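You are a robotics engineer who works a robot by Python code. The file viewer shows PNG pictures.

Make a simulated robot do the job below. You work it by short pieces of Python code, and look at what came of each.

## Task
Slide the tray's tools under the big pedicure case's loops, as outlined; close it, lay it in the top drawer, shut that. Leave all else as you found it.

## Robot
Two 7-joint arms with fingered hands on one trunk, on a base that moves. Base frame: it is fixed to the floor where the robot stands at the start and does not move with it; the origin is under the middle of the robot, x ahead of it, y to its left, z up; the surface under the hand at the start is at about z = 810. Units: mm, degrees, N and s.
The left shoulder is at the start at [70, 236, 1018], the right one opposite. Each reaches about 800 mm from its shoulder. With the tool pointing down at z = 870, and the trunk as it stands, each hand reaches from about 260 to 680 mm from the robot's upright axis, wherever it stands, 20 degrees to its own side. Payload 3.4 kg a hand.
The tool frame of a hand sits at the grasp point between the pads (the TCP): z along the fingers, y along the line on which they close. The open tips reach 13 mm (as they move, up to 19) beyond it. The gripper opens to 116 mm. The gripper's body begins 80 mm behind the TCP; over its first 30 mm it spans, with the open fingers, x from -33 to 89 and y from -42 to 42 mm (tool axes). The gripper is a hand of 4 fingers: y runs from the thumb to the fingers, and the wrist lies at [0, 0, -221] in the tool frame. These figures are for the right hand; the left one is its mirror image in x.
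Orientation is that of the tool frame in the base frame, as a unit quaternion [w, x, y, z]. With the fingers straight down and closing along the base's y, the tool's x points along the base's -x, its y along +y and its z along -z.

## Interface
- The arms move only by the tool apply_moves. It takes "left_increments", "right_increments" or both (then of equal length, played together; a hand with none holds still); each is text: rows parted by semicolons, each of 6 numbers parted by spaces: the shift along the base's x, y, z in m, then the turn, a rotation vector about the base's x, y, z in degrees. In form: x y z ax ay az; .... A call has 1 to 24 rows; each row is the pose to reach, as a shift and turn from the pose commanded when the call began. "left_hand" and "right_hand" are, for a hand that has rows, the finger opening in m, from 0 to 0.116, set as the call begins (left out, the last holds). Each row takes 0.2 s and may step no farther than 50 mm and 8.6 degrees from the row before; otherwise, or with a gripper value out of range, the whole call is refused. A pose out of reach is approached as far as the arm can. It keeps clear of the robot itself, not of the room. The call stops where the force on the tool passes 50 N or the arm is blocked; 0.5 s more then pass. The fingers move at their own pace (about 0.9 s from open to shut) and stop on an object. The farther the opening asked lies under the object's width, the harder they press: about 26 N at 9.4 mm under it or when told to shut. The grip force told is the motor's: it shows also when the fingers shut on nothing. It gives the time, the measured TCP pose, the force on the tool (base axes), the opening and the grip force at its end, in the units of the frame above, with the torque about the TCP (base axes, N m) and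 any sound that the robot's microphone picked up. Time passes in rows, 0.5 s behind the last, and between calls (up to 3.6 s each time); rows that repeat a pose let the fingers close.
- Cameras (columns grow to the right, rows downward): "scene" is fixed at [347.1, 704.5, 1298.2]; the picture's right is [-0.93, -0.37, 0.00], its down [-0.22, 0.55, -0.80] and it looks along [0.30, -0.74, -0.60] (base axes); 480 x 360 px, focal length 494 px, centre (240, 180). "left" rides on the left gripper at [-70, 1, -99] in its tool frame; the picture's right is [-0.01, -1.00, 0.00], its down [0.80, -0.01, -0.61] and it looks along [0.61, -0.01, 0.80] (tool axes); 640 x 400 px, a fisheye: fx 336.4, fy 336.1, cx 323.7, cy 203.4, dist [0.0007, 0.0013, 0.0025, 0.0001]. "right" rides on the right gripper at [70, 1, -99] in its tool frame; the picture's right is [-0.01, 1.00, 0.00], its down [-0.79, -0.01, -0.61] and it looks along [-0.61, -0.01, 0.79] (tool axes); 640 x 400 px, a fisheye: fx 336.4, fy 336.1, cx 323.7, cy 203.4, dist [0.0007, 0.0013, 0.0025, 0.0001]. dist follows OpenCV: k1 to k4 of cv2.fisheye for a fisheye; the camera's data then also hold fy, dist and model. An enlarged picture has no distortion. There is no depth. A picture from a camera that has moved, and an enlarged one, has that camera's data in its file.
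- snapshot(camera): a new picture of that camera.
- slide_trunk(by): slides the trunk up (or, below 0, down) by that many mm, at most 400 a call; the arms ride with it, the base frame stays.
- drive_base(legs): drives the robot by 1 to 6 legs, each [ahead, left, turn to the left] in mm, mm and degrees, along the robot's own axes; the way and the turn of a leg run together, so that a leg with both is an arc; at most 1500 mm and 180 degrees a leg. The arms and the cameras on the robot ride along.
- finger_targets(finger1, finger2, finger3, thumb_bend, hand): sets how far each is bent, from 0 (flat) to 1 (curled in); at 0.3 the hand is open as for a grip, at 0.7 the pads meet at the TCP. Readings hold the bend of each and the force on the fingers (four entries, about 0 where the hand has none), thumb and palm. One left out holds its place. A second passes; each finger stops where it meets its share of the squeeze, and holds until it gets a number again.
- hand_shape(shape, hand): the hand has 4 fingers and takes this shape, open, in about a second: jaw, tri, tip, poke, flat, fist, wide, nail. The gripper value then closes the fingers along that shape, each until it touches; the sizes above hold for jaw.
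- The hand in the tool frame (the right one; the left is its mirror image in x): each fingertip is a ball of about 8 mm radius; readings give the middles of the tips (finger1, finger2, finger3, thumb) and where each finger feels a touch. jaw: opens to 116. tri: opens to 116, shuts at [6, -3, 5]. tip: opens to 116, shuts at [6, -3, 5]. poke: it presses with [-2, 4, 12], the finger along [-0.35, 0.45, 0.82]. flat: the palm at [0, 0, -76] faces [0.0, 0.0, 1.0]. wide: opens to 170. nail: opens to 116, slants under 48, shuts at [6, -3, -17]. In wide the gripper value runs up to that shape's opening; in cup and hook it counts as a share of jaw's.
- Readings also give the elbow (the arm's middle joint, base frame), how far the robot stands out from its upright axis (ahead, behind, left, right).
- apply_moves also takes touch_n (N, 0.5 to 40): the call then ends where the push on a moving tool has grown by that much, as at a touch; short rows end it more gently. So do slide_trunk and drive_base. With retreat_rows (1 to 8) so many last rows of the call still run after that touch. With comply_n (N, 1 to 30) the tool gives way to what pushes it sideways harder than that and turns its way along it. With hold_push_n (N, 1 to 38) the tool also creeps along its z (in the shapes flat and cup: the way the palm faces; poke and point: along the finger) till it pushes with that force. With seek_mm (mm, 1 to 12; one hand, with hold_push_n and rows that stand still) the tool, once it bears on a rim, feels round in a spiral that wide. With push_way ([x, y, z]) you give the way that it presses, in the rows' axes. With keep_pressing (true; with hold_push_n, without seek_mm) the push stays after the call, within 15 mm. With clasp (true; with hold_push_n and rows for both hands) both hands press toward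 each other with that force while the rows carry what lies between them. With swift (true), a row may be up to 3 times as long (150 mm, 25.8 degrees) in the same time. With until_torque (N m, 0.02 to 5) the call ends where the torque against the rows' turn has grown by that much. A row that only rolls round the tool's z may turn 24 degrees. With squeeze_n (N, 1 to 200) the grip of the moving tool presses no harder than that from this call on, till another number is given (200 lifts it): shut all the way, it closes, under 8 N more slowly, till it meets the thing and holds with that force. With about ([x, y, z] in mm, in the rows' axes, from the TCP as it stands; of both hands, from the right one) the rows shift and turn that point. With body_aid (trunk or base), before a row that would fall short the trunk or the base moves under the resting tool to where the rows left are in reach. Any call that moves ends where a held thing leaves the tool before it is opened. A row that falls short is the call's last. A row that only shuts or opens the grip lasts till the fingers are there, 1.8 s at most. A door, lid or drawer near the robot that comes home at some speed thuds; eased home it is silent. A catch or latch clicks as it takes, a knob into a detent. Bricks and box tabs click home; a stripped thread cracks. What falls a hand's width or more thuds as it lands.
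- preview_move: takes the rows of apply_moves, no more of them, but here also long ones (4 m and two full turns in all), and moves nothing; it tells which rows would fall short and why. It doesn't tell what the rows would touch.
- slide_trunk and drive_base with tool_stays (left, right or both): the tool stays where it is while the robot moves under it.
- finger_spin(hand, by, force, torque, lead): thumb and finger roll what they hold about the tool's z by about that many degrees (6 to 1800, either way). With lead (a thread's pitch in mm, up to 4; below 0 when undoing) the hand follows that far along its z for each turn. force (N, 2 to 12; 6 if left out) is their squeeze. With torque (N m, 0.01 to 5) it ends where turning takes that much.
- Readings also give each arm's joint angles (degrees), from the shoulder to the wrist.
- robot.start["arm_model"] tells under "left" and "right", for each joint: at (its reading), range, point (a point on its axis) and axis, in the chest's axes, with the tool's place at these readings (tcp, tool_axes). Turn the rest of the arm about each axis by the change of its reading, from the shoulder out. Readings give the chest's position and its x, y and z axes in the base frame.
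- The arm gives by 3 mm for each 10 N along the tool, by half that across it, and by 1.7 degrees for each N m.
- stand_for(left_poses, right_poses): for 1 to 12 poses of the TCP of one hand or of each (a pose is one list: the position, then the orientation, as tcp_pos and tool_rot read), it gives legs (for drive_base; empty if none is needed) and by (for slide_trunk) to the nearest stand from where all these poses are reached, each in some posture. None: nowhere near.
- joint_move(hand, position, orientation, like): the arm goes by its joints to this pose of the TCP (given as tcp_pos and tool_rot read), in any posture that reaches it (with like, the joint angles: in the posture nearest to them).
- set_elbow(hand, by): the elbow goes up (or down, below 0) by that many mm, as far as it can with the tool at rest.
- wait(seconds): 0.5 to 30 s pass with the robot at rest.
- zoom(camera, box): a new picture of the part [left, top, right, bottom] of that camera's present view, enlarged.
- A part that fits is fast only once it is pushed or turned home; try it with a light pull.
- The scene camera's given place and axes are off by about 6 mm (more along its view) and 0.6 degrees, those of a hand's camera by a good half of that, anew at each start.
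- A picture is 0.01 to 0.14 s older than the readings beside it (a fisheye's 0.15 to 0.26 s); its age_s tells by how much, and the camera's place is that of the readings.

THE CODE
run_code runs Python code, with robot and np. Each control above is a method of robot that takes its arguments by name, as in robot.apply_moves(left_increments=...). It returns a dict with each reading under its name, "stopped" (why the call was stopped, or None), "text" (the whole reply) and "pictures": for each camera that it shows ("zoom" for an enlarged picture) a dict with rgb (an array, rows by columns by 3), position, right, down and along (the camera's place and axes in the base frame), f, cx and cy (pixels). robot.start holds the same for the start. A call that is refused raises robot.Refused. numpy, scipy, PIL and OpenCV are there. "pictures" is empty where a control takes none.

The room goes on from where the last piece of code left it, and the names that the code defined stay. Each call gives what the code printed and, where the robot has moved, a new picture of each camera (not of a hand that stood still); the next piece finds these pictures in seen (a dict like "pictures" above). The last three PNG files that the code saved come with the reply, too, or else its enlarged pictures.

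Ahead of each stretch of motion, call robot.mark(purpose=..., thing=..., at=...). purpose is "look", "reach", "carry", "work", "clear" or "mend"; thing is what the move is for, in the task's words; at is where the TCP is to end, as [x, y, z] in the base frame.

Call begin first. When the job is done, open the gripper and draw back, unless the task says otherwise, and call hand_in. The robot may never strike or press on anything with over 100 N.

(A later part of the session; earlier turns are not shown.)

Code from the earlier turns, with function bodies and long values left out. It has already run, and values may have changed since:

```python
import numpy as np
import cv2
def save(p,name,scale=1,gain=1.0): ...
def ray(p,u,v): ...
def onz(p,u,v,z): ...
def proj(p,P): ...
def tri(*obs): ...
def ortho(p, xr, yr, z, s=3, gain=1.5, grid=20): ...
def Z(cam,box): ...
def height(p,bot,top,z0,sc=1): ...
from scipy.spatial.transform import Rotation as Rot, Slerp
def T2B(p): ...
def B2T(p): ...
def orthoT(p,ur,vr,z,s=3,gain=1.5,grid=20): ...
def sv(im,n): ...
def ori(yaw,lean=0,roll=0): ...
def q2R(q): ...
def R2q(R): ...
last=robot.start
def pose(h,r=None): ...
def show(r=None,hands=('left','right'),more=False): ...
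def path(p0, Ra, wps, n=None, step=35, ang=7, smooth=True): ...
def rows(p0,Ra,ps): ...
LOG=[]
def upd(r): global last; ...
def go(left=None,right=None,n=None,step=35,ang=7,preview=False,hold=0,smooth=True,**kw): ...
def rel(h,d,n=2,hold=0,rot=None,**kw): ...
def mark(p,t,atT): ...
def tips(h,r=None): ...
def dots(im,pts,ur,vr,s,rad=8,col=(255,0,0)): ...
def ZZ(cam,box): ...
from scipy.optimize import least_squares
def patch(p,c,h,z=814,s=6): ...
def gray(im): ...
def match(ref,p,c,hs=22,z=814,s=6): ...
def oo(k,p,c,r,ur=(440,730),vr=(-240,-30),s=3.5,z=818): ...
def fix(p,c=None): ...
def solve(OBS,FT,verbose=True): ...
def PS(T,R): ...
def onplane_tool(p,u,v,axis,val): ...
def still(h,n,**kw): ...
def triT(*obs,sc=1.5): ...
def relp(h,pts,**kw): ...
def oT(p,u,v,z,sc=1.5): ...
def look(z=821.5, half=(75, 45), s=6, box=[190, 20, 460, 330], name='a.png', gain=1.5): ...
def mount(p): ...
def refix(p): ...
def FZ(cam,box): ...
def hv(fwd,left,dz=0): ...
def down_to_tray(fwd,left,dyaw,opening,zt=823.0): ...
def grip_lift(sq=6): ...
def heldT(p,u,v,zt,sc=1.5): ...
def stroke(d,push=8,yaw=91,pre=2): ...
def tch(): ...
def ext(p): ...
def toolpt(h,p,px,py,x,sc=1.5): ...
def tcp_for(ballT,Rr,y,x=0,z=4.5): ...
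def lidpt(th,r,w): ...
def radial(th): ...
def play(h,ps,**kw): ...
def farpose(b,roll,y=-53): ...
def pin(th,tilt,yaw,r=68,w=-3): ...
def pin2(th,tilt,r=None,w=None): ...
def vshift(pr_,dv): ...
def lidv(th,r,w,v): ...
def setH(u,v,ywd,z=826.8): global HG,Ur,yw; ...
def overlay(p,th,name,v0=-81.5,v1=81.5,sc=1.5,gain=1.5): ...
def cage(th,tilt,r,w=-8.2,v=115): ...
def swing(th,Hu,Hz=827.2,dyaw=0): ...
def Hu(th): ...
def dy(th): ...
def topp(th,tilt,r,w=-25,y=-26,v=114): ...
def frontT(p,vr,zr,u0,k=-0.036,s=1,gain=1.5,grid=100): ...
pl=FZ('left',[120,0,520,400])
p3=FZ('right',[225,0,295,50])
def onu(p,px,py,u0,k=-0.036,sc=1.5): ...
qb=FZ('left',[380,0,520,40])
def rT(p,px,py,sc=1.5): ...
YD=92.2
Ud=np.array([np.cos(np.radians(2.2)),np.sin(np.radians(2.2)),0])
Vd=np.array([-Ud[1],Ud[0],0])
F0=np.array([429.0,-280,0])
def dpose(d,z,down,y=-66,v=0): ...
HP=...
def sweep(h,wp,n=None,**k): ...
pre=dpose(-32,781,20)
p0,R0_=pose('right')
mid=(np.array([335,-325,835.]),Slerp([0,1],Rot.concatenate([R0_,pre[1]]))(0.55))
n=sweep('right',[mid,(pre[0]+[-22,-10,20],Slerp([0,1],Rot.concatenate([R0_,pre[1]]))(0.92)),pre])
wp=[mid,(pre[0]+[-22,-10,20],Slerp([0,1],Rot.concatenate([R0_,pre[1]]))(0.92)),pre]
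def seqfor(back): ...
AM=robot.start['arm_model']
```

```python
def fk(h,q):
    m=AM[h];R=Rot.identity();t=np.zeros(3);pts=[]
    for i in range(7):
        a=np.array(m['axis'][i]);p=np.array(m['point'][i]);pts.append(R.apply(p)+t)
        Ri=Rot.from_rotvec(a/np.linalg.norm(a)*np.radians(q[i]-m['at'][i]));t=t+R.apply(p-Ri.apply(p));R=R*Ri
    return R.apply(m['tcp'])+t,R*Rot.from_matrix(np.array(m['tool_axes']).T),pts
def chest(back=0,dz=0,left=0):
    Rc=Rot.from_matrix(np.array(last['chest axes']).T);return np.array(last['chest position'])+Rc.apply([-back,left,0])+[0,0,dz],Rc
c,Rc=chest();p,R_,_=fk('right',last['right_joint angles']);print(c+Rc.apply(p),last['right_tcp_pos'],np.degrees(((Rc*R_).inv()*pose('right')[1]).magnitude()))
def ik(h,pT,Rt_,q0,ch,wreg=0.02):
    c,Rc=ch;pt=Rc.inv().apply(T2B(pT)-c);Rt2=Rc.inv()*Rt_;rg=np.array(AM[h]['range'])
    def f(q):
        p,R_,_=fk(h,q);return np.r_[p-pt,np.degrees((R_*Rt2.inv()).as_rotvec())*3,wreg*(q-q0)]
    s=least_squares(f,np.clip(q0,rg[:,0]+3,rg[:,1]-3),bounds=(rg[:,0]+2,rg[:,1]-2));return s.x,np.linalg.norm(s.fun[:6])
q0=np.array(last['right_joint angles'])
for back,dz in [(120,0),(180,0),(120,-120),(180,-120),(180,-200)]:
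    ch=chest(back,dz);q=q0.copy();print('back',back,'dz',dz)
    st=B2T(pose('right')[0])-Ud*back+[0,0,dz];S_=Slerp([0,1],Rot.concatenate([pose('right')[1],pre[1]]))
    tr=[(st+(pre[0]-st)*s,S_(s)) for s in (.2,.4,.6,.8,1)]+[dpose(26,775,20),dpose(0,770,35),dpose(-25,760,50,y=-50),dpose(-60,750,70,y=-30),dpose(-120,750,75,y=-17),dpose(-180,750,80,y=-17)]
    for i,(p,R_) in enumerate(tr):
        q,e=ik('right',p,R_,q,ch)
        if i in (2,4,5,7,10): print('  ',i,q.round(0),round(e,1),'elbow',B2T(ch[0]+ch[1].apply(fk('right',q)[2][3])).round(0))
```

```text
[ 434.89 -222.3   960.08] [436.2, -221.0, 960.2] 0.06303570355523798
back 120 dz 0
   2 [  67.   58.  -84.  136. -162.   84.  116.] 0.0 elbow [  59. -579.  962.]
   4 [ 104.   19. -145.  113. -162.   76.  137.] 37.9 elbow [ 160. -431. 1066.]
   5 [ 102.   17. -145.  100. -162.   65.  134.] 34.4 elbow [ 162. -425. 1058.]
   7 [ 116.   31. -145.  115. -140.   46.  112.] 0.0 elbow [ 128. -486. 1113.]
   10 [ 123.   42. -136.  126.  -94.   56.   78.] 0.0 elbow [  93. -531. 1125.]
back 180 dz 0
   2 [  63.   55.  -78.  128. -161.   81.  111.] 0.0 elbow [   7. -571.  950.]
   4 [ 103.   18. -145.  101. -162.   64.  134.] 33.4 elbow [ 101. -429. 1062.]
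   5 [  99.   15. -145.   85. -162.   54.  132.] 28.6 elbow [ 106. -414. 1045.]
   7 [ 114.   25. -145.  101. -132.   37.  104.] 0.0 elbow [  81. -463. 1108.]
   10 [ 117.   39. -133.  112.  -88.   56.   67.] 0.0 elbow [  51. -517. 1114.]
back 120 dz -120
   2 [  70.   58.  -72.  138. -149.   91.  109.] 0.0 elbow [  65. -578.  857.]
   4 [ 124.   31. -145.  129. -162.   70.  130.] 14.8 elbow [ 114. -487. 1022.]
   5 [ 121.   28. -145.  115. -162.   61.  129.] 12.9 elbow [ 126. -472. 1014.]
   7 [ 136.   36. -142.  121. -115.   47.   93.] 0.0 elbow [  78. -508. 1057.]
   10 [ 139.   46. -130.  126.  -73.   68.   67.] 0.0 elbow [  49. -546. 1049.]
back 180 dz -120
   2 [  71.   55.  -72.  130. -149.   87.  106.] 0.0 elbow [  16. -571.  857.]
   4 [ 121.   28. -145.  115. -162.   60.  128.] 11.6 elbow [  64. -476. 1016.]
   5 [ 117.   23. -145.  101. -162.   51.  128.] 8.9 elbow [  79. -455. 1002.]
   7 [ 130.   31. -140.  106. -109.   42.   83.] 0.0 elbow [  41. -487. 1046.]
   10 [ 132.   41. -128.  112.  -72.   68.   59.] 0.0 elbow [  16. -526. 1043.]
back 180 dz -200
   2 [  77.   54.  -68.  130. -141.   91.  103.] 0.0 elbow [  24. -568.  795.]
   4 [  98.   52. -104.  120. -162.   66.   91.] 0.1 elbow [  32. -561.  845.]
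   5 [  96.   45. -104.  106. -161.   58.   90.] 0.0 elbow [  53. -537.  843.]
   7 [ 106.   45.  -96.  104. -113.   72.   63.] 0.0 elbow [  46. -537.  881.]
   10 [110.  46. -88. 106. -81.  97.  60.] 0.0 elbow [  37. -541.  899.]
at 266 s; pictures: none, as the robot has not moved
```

```python
r_=[x for x in LOG if abs(x['t']-239.6)<0.2][0]
pp,RR=pose('left',r_)
o=RR.inv().apply(np.array(pl['position'])-pp);print(o)
ys=np.arange(-100,100,1/4.5);zs=np.arange(-100,30,1/4.5);Y_,Z_=np.meshgrid(ys,zs)
for x_,nm_ in ((-19,'a.png'),(19,'b.png')):
    P=pp+RR.apply(np.stack([np.full_like(Y_,x_),Y_,Z_],-1).reshape(-1,3)).reshape(Y_.shape+(3,))
    uv=proj(pl,P).astype(np.float32);im=np.clip(cv2.remap(pl['rgb'],uv[...,0]-.5,uv[...,1]-.5,cv2.INTER_CUBIC)*1.8,0,255).astype(np.uint8).copy()
    for y in range(-100,100,20): c_=int((y+100)*4.5);cv2.line(im,(c_,0),(c_,10),(255,255,0),1);cv2.putText(im,str(y),(c_-10,22),0,0.4,(255,255,0),1)
    for z_ in range(-100,30,10): c_=int((z_+100)*4.5);cv2.line(im,(0,c_),(10,c_),(255,255,0),1);cv2.putText(im,str(z_),(12,c_+4),0,0.4,(255,255,0),1)
    sv(im,nm_)
```

```text
[-70.57  -6.61 -95.86]
at 266 s; pictures: a.png, b.png
```

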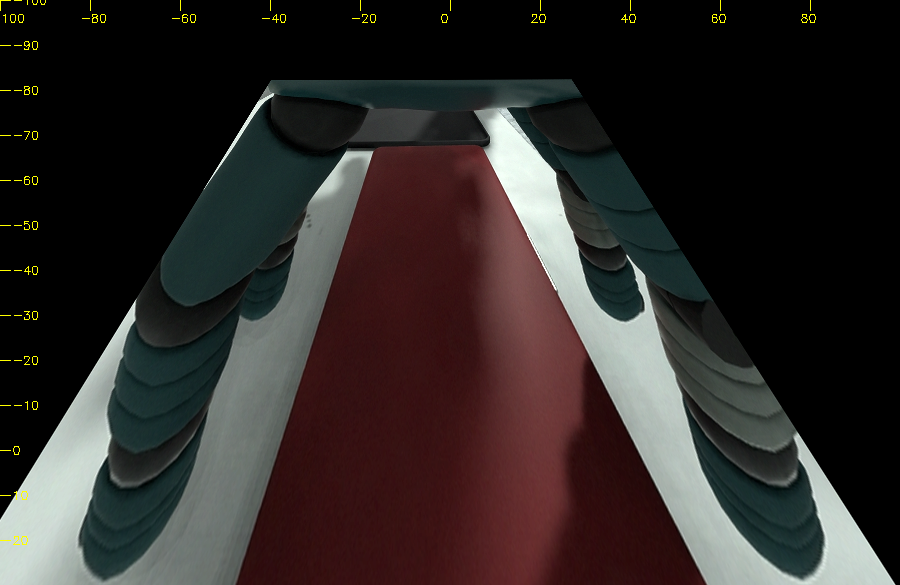

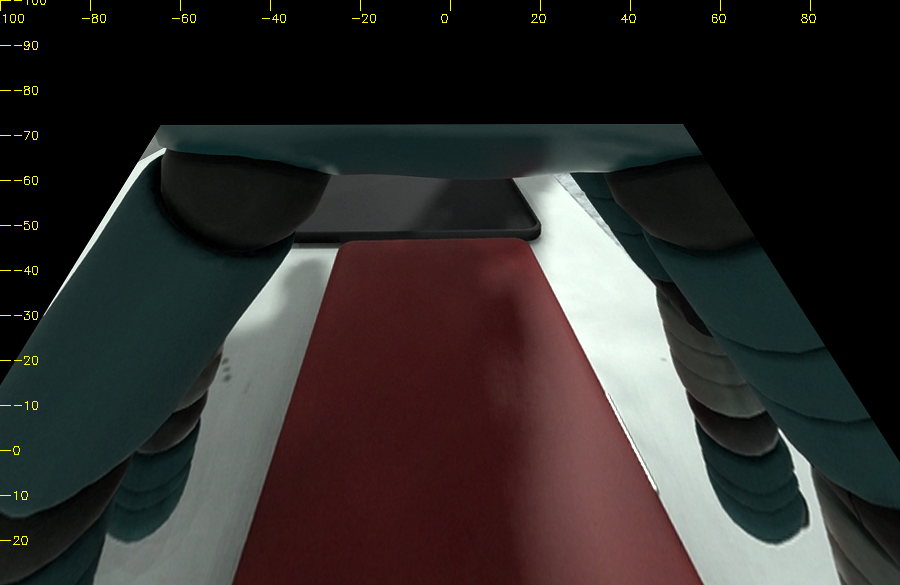

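```python
def dpose(d,z,down,y=-93,zt=-14,v=0):
    Rr=ori(YD,0,90-down);b=F0+Ud*d+Vd*v;b[2]=z;return (tcp_for(b,Rr,y,z=zt),Rr)
pre=dpose(-30,783,55);print(pre[0])
def seqfor(back):
    o=Ud*back;p0,R0_=pose('right');S_=Slerp([0,1],Rot.concatenate([R0_,pre[1]]))
    a=[((B2T(p0)+pre[0]+o)/2+[0,0,0],S_(0.5)),(pre[0]+o,pre[1])]
    b=[dpose(24,772,55),dpose(-15,765,62),dpose(-50,755,70,y=-50,zt=5),dpose(-180,750,80,y=-17,zt=5)]
    return a+[(p+o,R_) for p,R_ in b]
for back in (0,80,120,160):
    s_=seqfor(back);r=robot.preview_move(right_increments=rows(*pose('right'),[(T2B(p),R_) for p,R_ in s_]));print(back,r['text'].split('\n')[0])
    ch=chest(back);q=q0.copy()
    for i,(p,R_) in enumerate(s_):
        q,e=ik('right',p-Ud*back,R_,q,ch);print('     ',i,q.round(0),round(e,1))
```

```text
[ 330.92 -283.77  718.19]
0 right hand would fall short: row 1, 2, 6 (row 1: joint 4 at its end (1 is at the shoulder); short by 34.0 mm and 11.0 degrees; the last pose is in reach with the trunk moved by 100.0 mm; with body_aid the robot looks for a place from which the rows are in reach)
      0 [  54.   61.  -52.  142. -123.   97.  110.] 12.8
      1 [  43.   60.  -76.  142. -160.   85.   80.] 3.6
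      2 [  45.   56.  -74.  132. -156.   79.   76.] 0.0
      3 [  45.   59.  -74.  138. -149.   84.   77.] 0.0
      4 [  50.   58.  -68.  138. -132.   91.   73.] 0.0
      5 [  34.   48.  -51.  142. -122.  113.   74.] 27.2
80 every row is in reach
      0 [  64.   63.  -63.  138. -125.   89.  109.] 0.0
      1 [  59.   56.  -83.  128. -150.   76.   77.] 0.0
      2 [  60.   50.  -83.  115. -147.   71.   72.] 0.0
      3 [  61.   53.  -82.  122. -140.   76.   72.] 0.0
      4 [  65.   52.  -78.  120. -125.   83.   67.] 0.0
      5 [  65.   58.  -77.  135. -115.   91.   74.] 0.0
120 every row is in reach
      0 [  64.   61.  -63.  133. -125.   88.  107.] 0.0
      1 [  61.   52.  -83.  119. -146.   73.   73.] 0.0
      2 [  63.   46.  -82.  105. -144.   67.   67.] 0.0
      3 [  63.   49.  -82.  112. -137.   73.   67.] 0.0
      4 [  68.   48.  -78.  111. -123.   81.   62.] 0.0
      5 [  67.   55.  -77.  126. -114.   90.   69.] 0.0
160 every row is in reach
      0 [  66.   58.  -64.  129. -125.   87.  105.] 0.0
      1 [  63.   48.  -82.  110. -143.   70.   69.] 0.0
      2 [  65.   41.  -82.   95. -140.   64.   62.] 0.0
      3 [  65.   44.  -81.  102. -134.   71.   63.] 0.0
      4 [  70.   43.  -78.  100. -122.   79.   57.] 0.0
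      5 [  69.   51.  -77.  117. -112.   88.   64.] 0.0
at 266 s; pictures: scene
```

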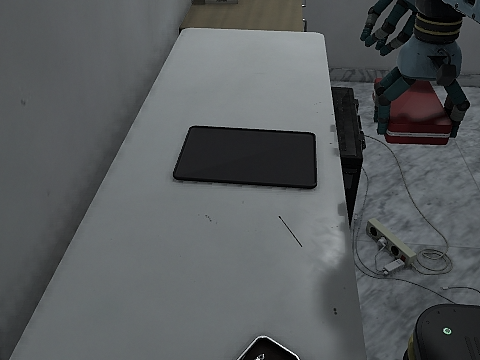

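```python
mark('reach','top drawer',dpose(24,772,55)[0])
r=upd(robot.drive_base(legs=[[-120,0,0]]));show();print([l for l in r['text'].split('\n') if 'robot x' in l])
if not r['stopped']:
    p0,R0_=pose('right');S_=Slerp([0,1],Rot.concatenate([R0_,pre[1]]))
    wp=[((B2T(p0)+pre[0])/2+[5,-12,0],S_(0.5)),pre]
    n=sweep('right',wp)
    r=go(right=wp,left=[(np.array([290,-40,919.]),ori(92.2)),(np.array([320,-40,919.]),ori(92.2))],n=n,right_hand=0.116);show(more=True)
    if not r['stopped']:
        r=upd(robot.hand_shape(shape='wide',hand='right'));show(hands=('right',),more=True);print(np.round(tips('right'),1))
        pr=FZ('right',[0,0,640,400]);save(pr,'a.png',1.5,1.5)
```

```text
t 273.7 stopped None
left T [206.  -99.8 918.8] ypr [93.  -0.5  0.2] F_T [-0.5  0.  -1.2] gap 86.4 grip 20.1 ff [20.2, 20.2, 19.5, 0.0, 20.9, 0.1]
right T [ 248.6 -327.4  959.7] ypr [ 12.  -30.1  -0.1] F_T [ 0.2 -0.5 -0.3] gap 10.3 grip 0.0 ff [0.0, 0.0, 0.0, 0.0, 0.1, 0.0]
['robot x, y, heading: [-141.3, -175.1, 16.6]']
[ 252. -327.  950.] max u low None max v high -247.0
[ 260. -325.  931.] max u low None max v high -245.0
[ 268. -323.  908.] max u low None max v high -244.0
[ 277. -321.  885.] max u low None max v high -248.0
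[ 286. -319.  862.] max u low 231.0 max v high -260.0
[ 295. -318.  839.] max u low 265.0 max v high -252.0
[ 302. -311.  816.] max u low 265.0 max v high -241.0
[ 309. -305.  793.] max u low 382.0 max v high -232.0
[ 315. -298.  770.] max u low 388.0 max v high -225.0
[ 322. -292.  747.] max u low 393.0 max v high -224.0
[ 328. -286.  727.] max u low 397.0 max v high None
[ 331. -284.  718.] max u low 400.0 max v high None
t 276.9 stopped None
left T [319.9 -38.3 920. ] ypr [92.   0.2 -0.1] F_T [-0.1 -0.5 -2.6] gap 86.4 grip 19.8 ff [20.1, 20.1, 19.4, 0.1, 20.9, 0.0]
   tips [[-18.7, 51.7, 5.3], [19.0, 51.9, 5.0], [18.3, -50.7, 4.3], [-18.5, -50.2, 4.5]] j [111.9, 23.1, -99.2, 81.7, -70.3, 92.4, 57.5] elbow [ 123.  193. 1118.] tq [0.12, 0.02, 0.0]
right T [ 332.2 -283.6  717.7] ypr [ 92.5   0.2 -34.9] F_T [ 0.3 -0.2 -0.1] gap 115.5 grip 0.0 ff [0.0, 0.0, 0.0, 0.0, 0.1, 0.1]
   tips [[18.8, 66.2, 4.8], [-18.8, 66.4, 5.0], [-19.2, -65.8, 5.2], [18.6, -65.8, 4.7]] j [57.7, 52.2, -78.8, 119.9, -147.4, 74.1, 71.6] elbow [  66. -559.  929.] tq [0.0, 0.02, 0.01]
  | left joints allow a turn about the tool's z of: [230.0, -120.0]
  | right joints allow a turn about the tool's z of: [130.0, -280.0]
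t 277.8 stopped None
right T [ 332.2 -283.6  717.8] ypr [ 92.3   0.2 -34.9] F_T [0.3 0.7 0.3] gap 169.7 grip 0.0 ff [0.0, 0.0, 0.0, 0.1, 0.1, 0.0]
   tips [[19.5, 93.9, -13.9], [-18.3, 92.4, -13.2], [-18.7, -93.9, -12.6], [19.3, -93.8, -12.6]] j [57.7, 52.2, -78.8, 119.9, -147.4, 74.1, 71.7] elbow [  66. -559.  929.] tq [0.01, 0.0, -0.01]
[[ 248.1 -306.7  675.5]
 [ 248.2 -268.8  675.7]
 [ 401.1 -261.9  781.8]
 [ 402.6 -299.9  781.9]]
at 278 s; pictures: scene, right, left, a.png
```

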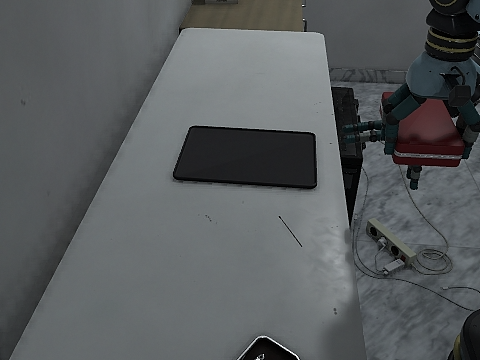

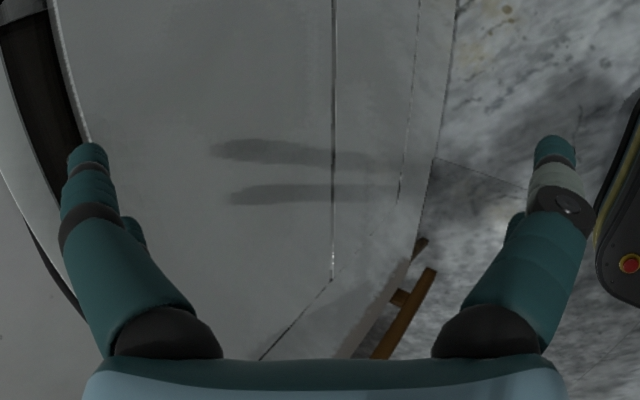

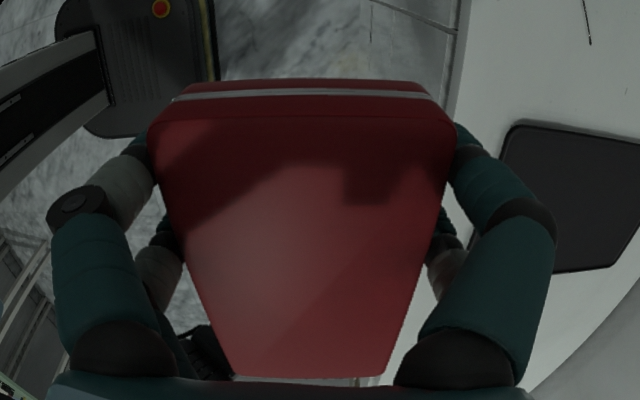

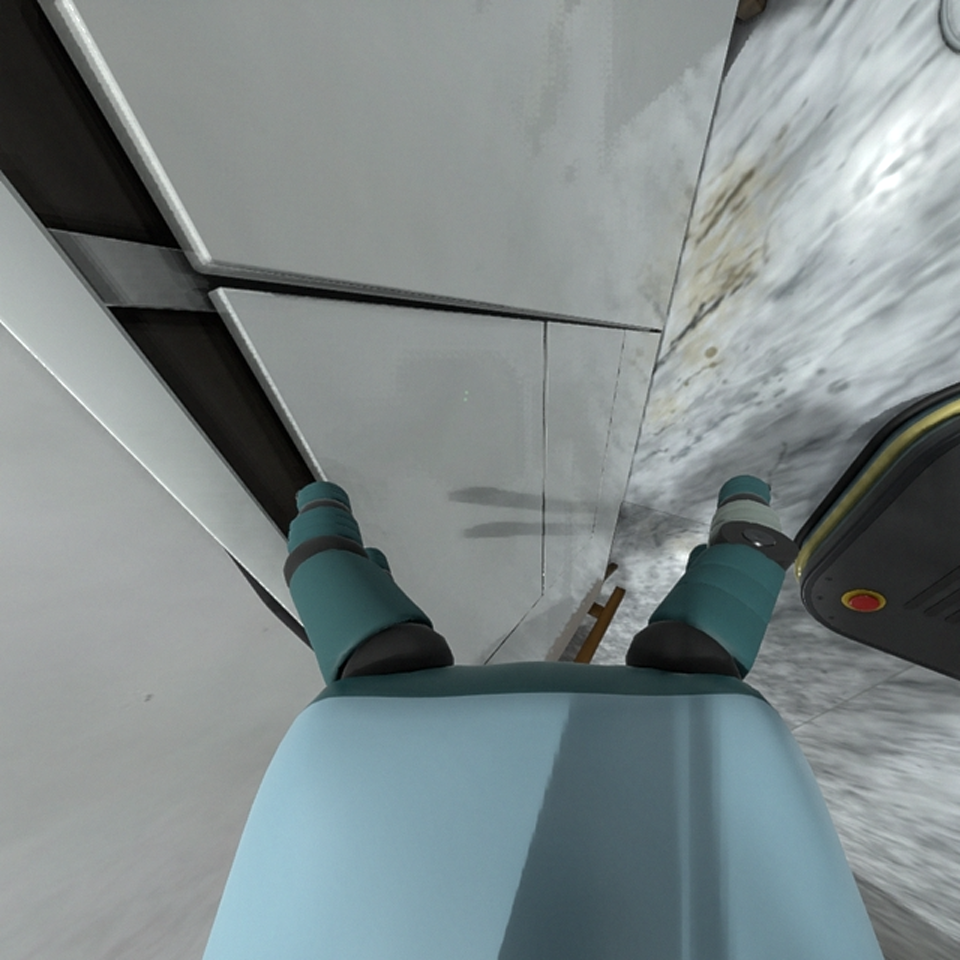

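```python
pg=FZ('right',[0,0,130,200]);print(B2T(np.array(pg['position'])))
sv(frontT(pg,(-400,-240),(740,830),429-280*0.0385,k=-0.0385,s=6,grid=10),'a.png')
save(pr['rgb'][130:380,0:250],'b.png',4,1.5)
print('drawer corner',triT((pr,220,291),(p3,458,288)),'door corner',triT((pr,208,263),(p3,370,205)))
sv(frontT(pr,(-420,-240),(730,830),429-280*0.0385,k=-0.0385,s=5,grid=10),'c.png')
```

```text
[ 277.5  -353.93  802.47]
drawer corner (array([ 433.5, -364.2,  765.1]), [0.3, 0.3]) door corner (array([ 428.5, -370.1,  765.5]), [0.1, 0.1])
at 278 s; pictures: a.png, b.png, c.png
```

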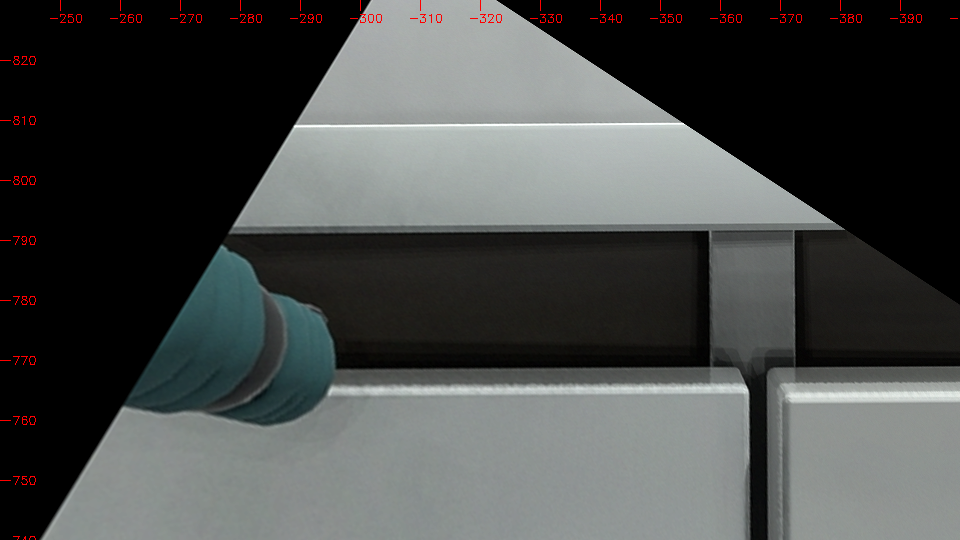

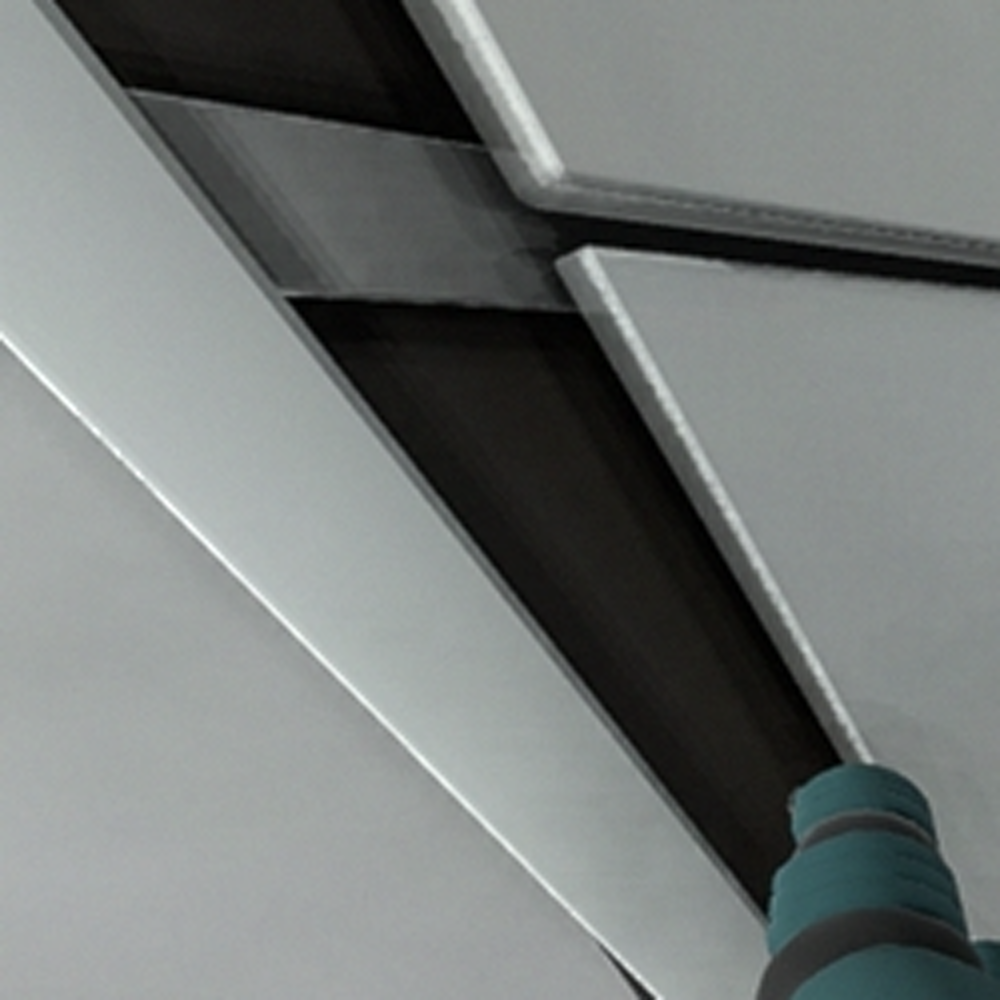

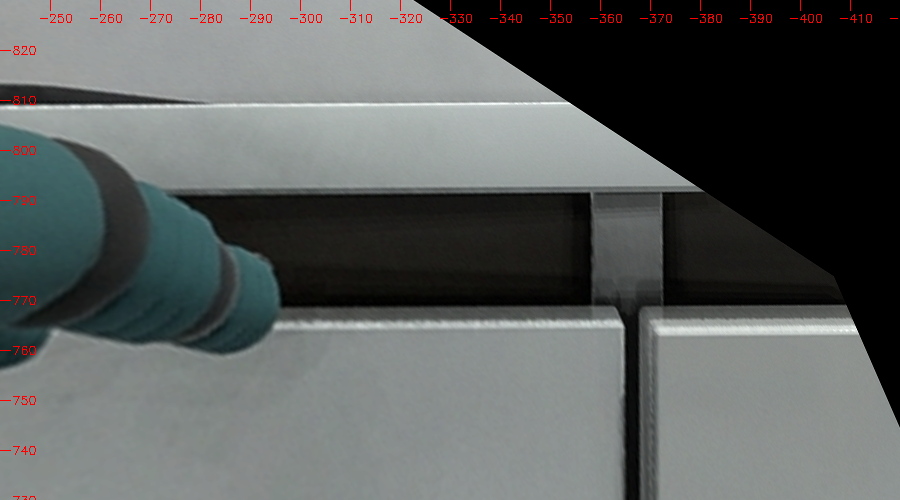

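```python
F0=np.array([430.3,-281,0])
def dpose(d,z,down,y=-93.8,zt=-12.6,v=0):
    Rr=ori(YD,0,90-down);b=F0+Ud*d+Vd*v;b[2]=z;return (tcp_for(b,Rr,y,z=zt),Rr)
seq=[dpose(-20,781.3,53),dpose(-12,780.8,51.5),dpose(-4,779.8,51),dpose(4,778.3,51),dpose(12,776.9,51),dpose(20,775.5,51),dpose(26,774.4,51)]
r=play('right',seq,touch_n=7);show(hands=('right',),more=True);print(np.round(tips('right'),1));print([l for l in r['text'].split('\n') if 'right_touch' in l])
pg=FZ('right',[0,60,200,300]);save(pg,'a.png',1.5,1.6)
```

```text
t 280.9 stopped stopped in row 7 (right hand): the force on the tool changed by as much as was asked; the commanded pose now lies on the row's line, as far along as the tool got
right T [ 384.4 -281.9  705.5] ypr [ 92.3  -0.1 -39.1] F_T [-0.1 -0.2 -0.4] gap 167.1 grip 0.1 ff [0.1, 0.0, 0.1, 0.0, 0.1, 0.0]
   tips [[19.0, 95.4, -13.6], [-18.5, 93.6, -13.5], [-18.7, -93.9, -12.6], [18.5, -92.2, -11.0]] j [57.2, 47.5, -78.4, 108.9, -151.2, 67.2, 69.3] elbow [  76. -542.  920.] tq [0.0, 0.0, 0.03]
  | right joints allow a turn about the tool's z of: [120.0, -280.0]
  | stopped in row 7 (right hand): the force on the tool changed by as much as was asked; the commanded pose now lies on the row's line, as far along as the tool got
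[[ 302.6 -304.1  655.8]
 [ 302.5 -266.6  657. ]
 [ 448.5 -260.8  774.5]
 [ 449.6 -297.9  772.2]]
[]
at 281 s; pictures: scene, right, a.png
```

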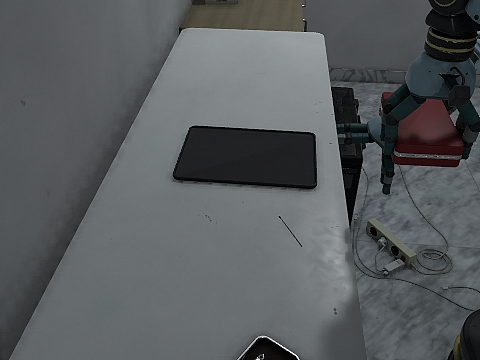

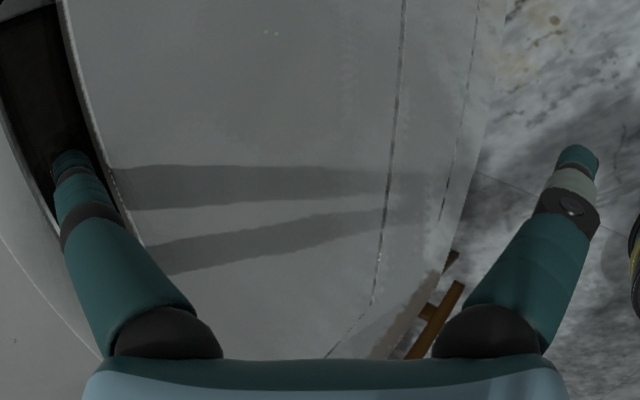

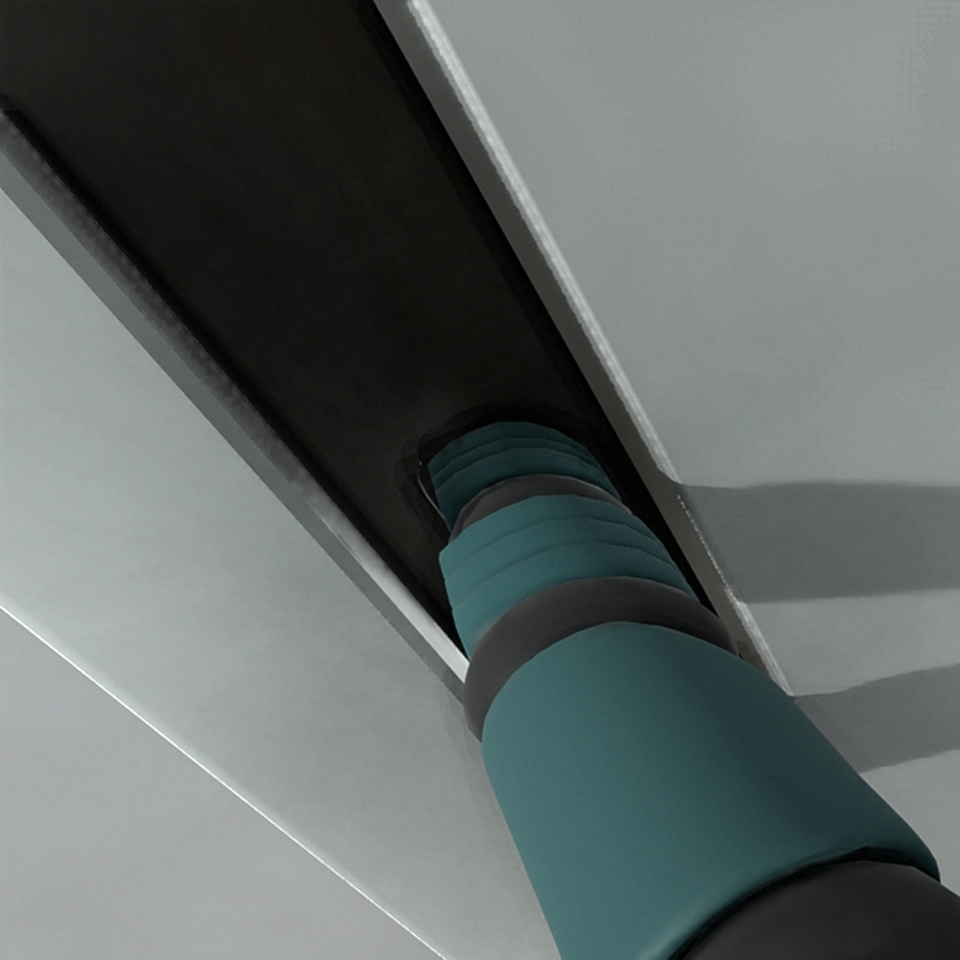

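```python
mark('work','open the top drawer',dpose(-180,750,80,y=-17,zt=5)[0])
pts=[(0,0,-1),(0,0,-2),(0,0,-3),(0,0,-3),(0,0,-3)]+[(-d*Ud[0],-d*Ud[1],-3) for d in (2,5,8,11,13)]
r=relp('right',pts,hold_push_n=11,push_way=[0,0,-1]);show(hands=('right',),more=True);print(np.round(tips('right'),1));print([l for l in r['text'].split('\n') if 'right_touch' in l])
pg=FZ('right',[0,0,640,400]);save(pg,'a.png',1.5,1.5)
pl=FZ('left',[340,0,520,120]);save(pl,'b.png',1.5,1.6)
```

```text
t 283.5 stopped None
right T [ 370.5 -283.3  698.9] ypr [ 92.4  -0.  -39.9] F_T [4.2 1.  9. ] gap 169.5 grip 0.0 ff [0.0, 0.0, 3.2, 0.0, 6.0, 0.0]
   tips [[19.0, 95.4, -13.6], [-18.5, 93.6, -13.5], [-18.7, -94.6, -14.4], [17.7, -93.5, -14.1]] j [55.4, 48.6, -78.7, 111.1, -154.2, 67.0, 71.1] elbow [  72. -548.  916.] tq [0.02, -0.34, 0.07]
  | right joints allow a turn about the tool's z of: [120.0, -280.0]
[[ 289.4 -305.6  648.2]
 [ 289.3 -268.1  649.3]
 [ 433.  -262.   770.6]
 [ 433.9 -298.4  769.7]]
['right_touch: [-, -, [-18.8, -90.6, -9.2], [18.4, -89.8, -8.6]]']
at 283 s; pictures: scene, right, a.png, b.png
```

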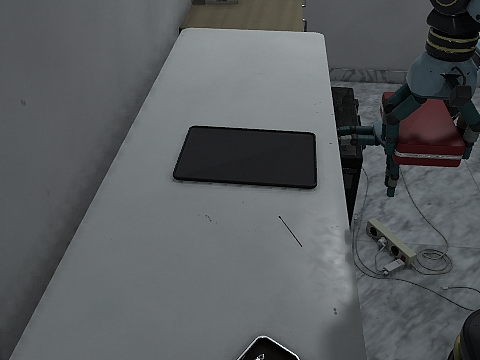

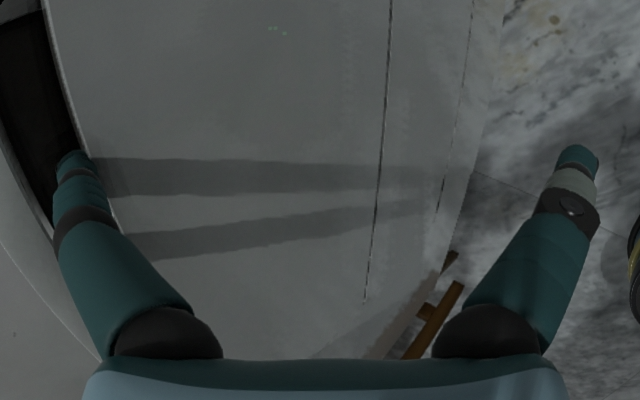

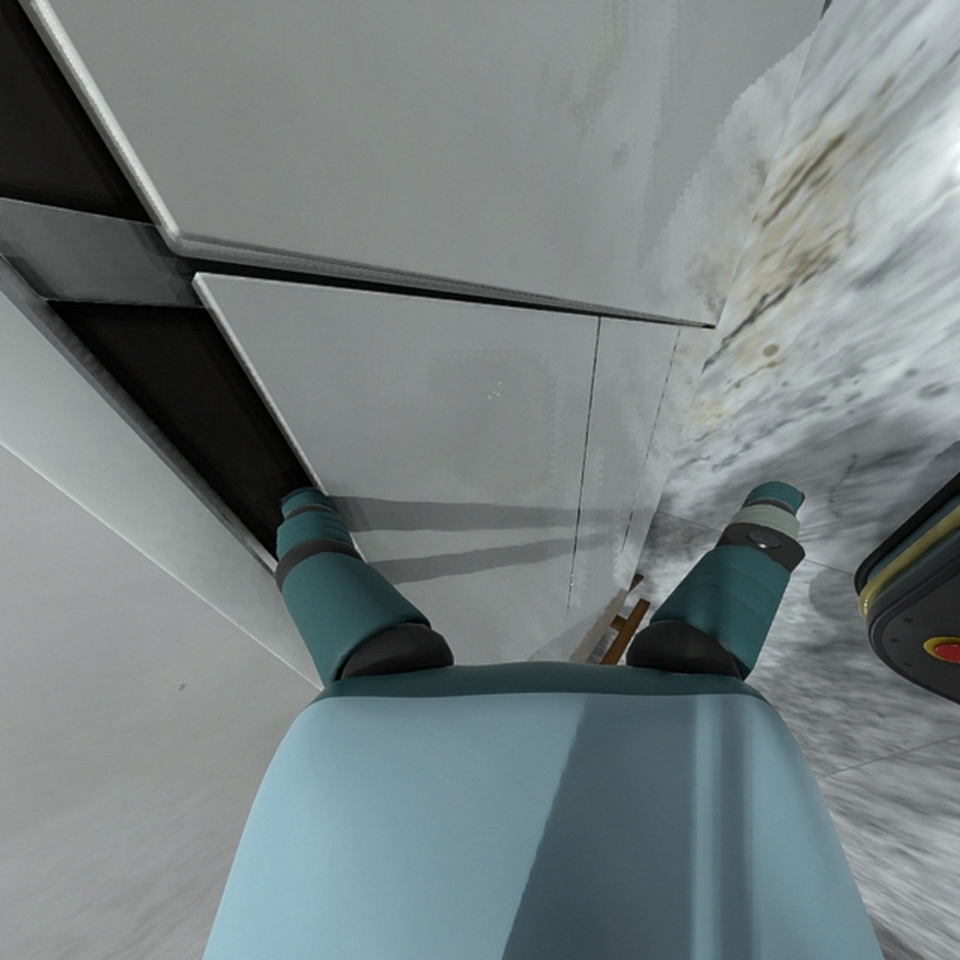

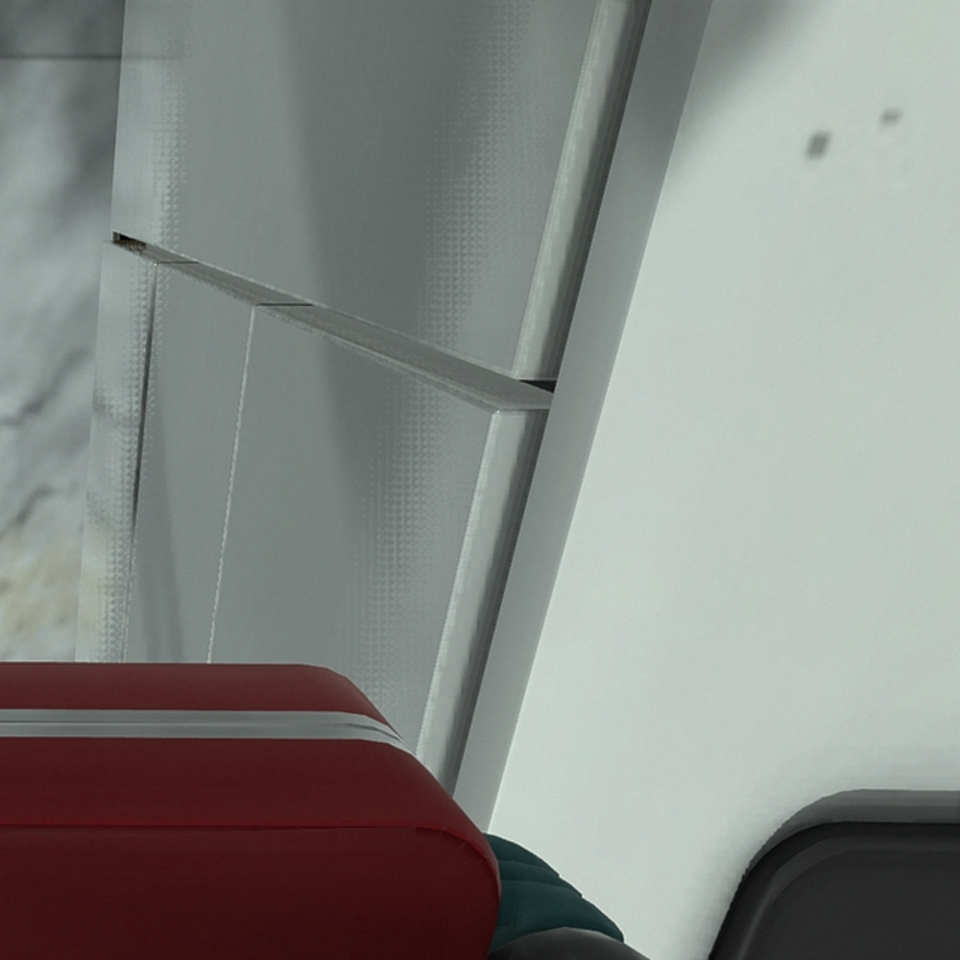

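```python
print('left corner now',oT(pl,497,412,765.2),'before',oT(qb,517,95,765.2),'door now',oT(pl,513,378,765.2),'before',oT(qb,532,45,765.2))
print('right corner',oT(pg,201,274,765.2),'door',oT(pg,178,236,765.5))
print(last['text'][-400:])
save(pg['rgb'][130:380,100:350],'a.png',4,1.5)
```

```text
left corner now [419.2   1.6 765.2] before [419.3   3.  765.2] door now [420.3   6.4 765.2] before [419.5   7.2 765.2]
right corner [ 403.4 -362.2  765.2] door [ 402.7 -366.9  765.5]
6, -78.7, 111.1, -154.2, 67.0, 71.1]
right_elbow: [207.3, -512.7, 916.2]
right joints allow a turn about the tool's z of: [120.0, -280.0]
trunk travel left (down, up): [-532.0, 408.0]
robot x, y, heading: [-141.3, -175.0, 16.6]
stands out: [622.0, 263.0, 386.0, 490.0]
chest position: [-140.6, -173.6, 1026.2]
chest axes: [[0.9589, 0.2836, -0.0025], [-0.2836, 0.9589, -0.0001], [0.0024, 0.0008, 1.0]]
at 283 s; pictures: a.png
```

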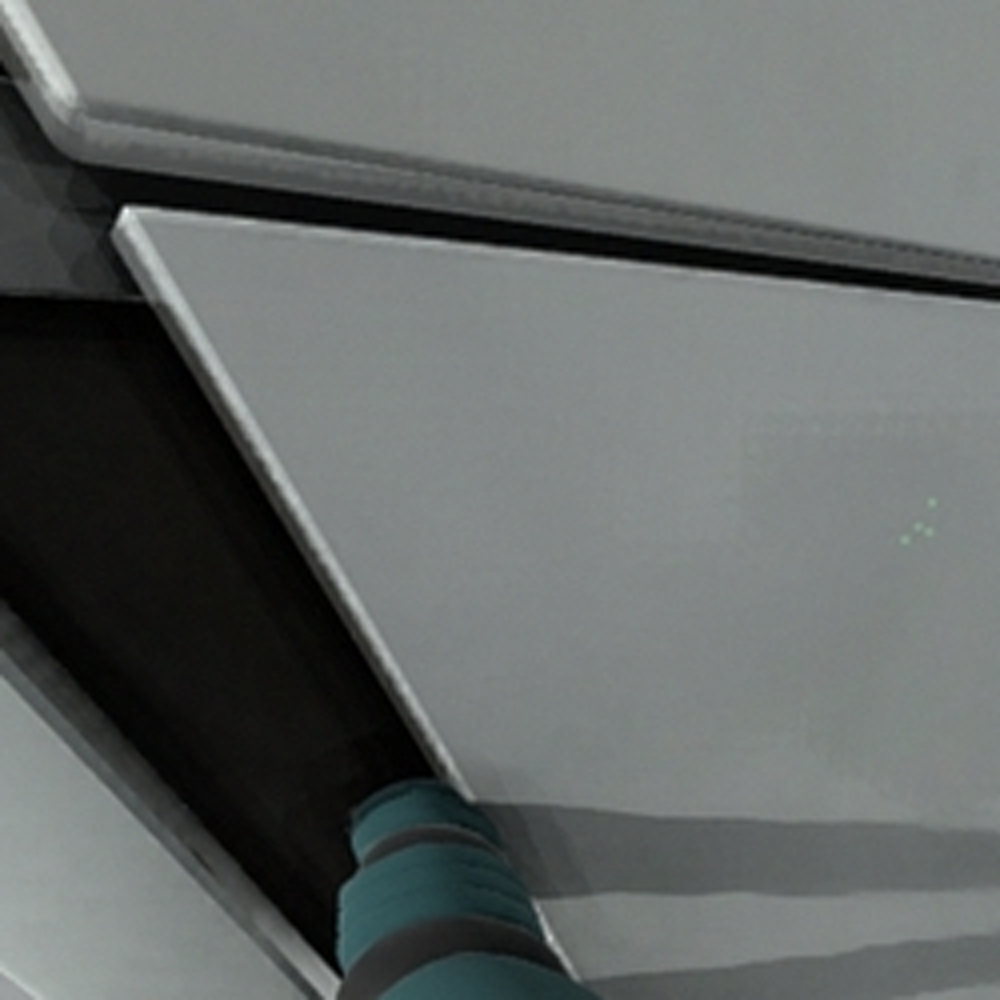

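```python
z1=FZ('left',[360,0,430,50]);save(z1,'a.png',1.5,1.7)
z2=FZ('left',[425,10,475,55]);save(z2,'b.png',1.5,1.7)
z3=FZ('right',[380,0,470,60]);save(z3,'c.png',1.5,1.7)
```

```text
at 283 s; pictures: a.png, b.png, c.png
```

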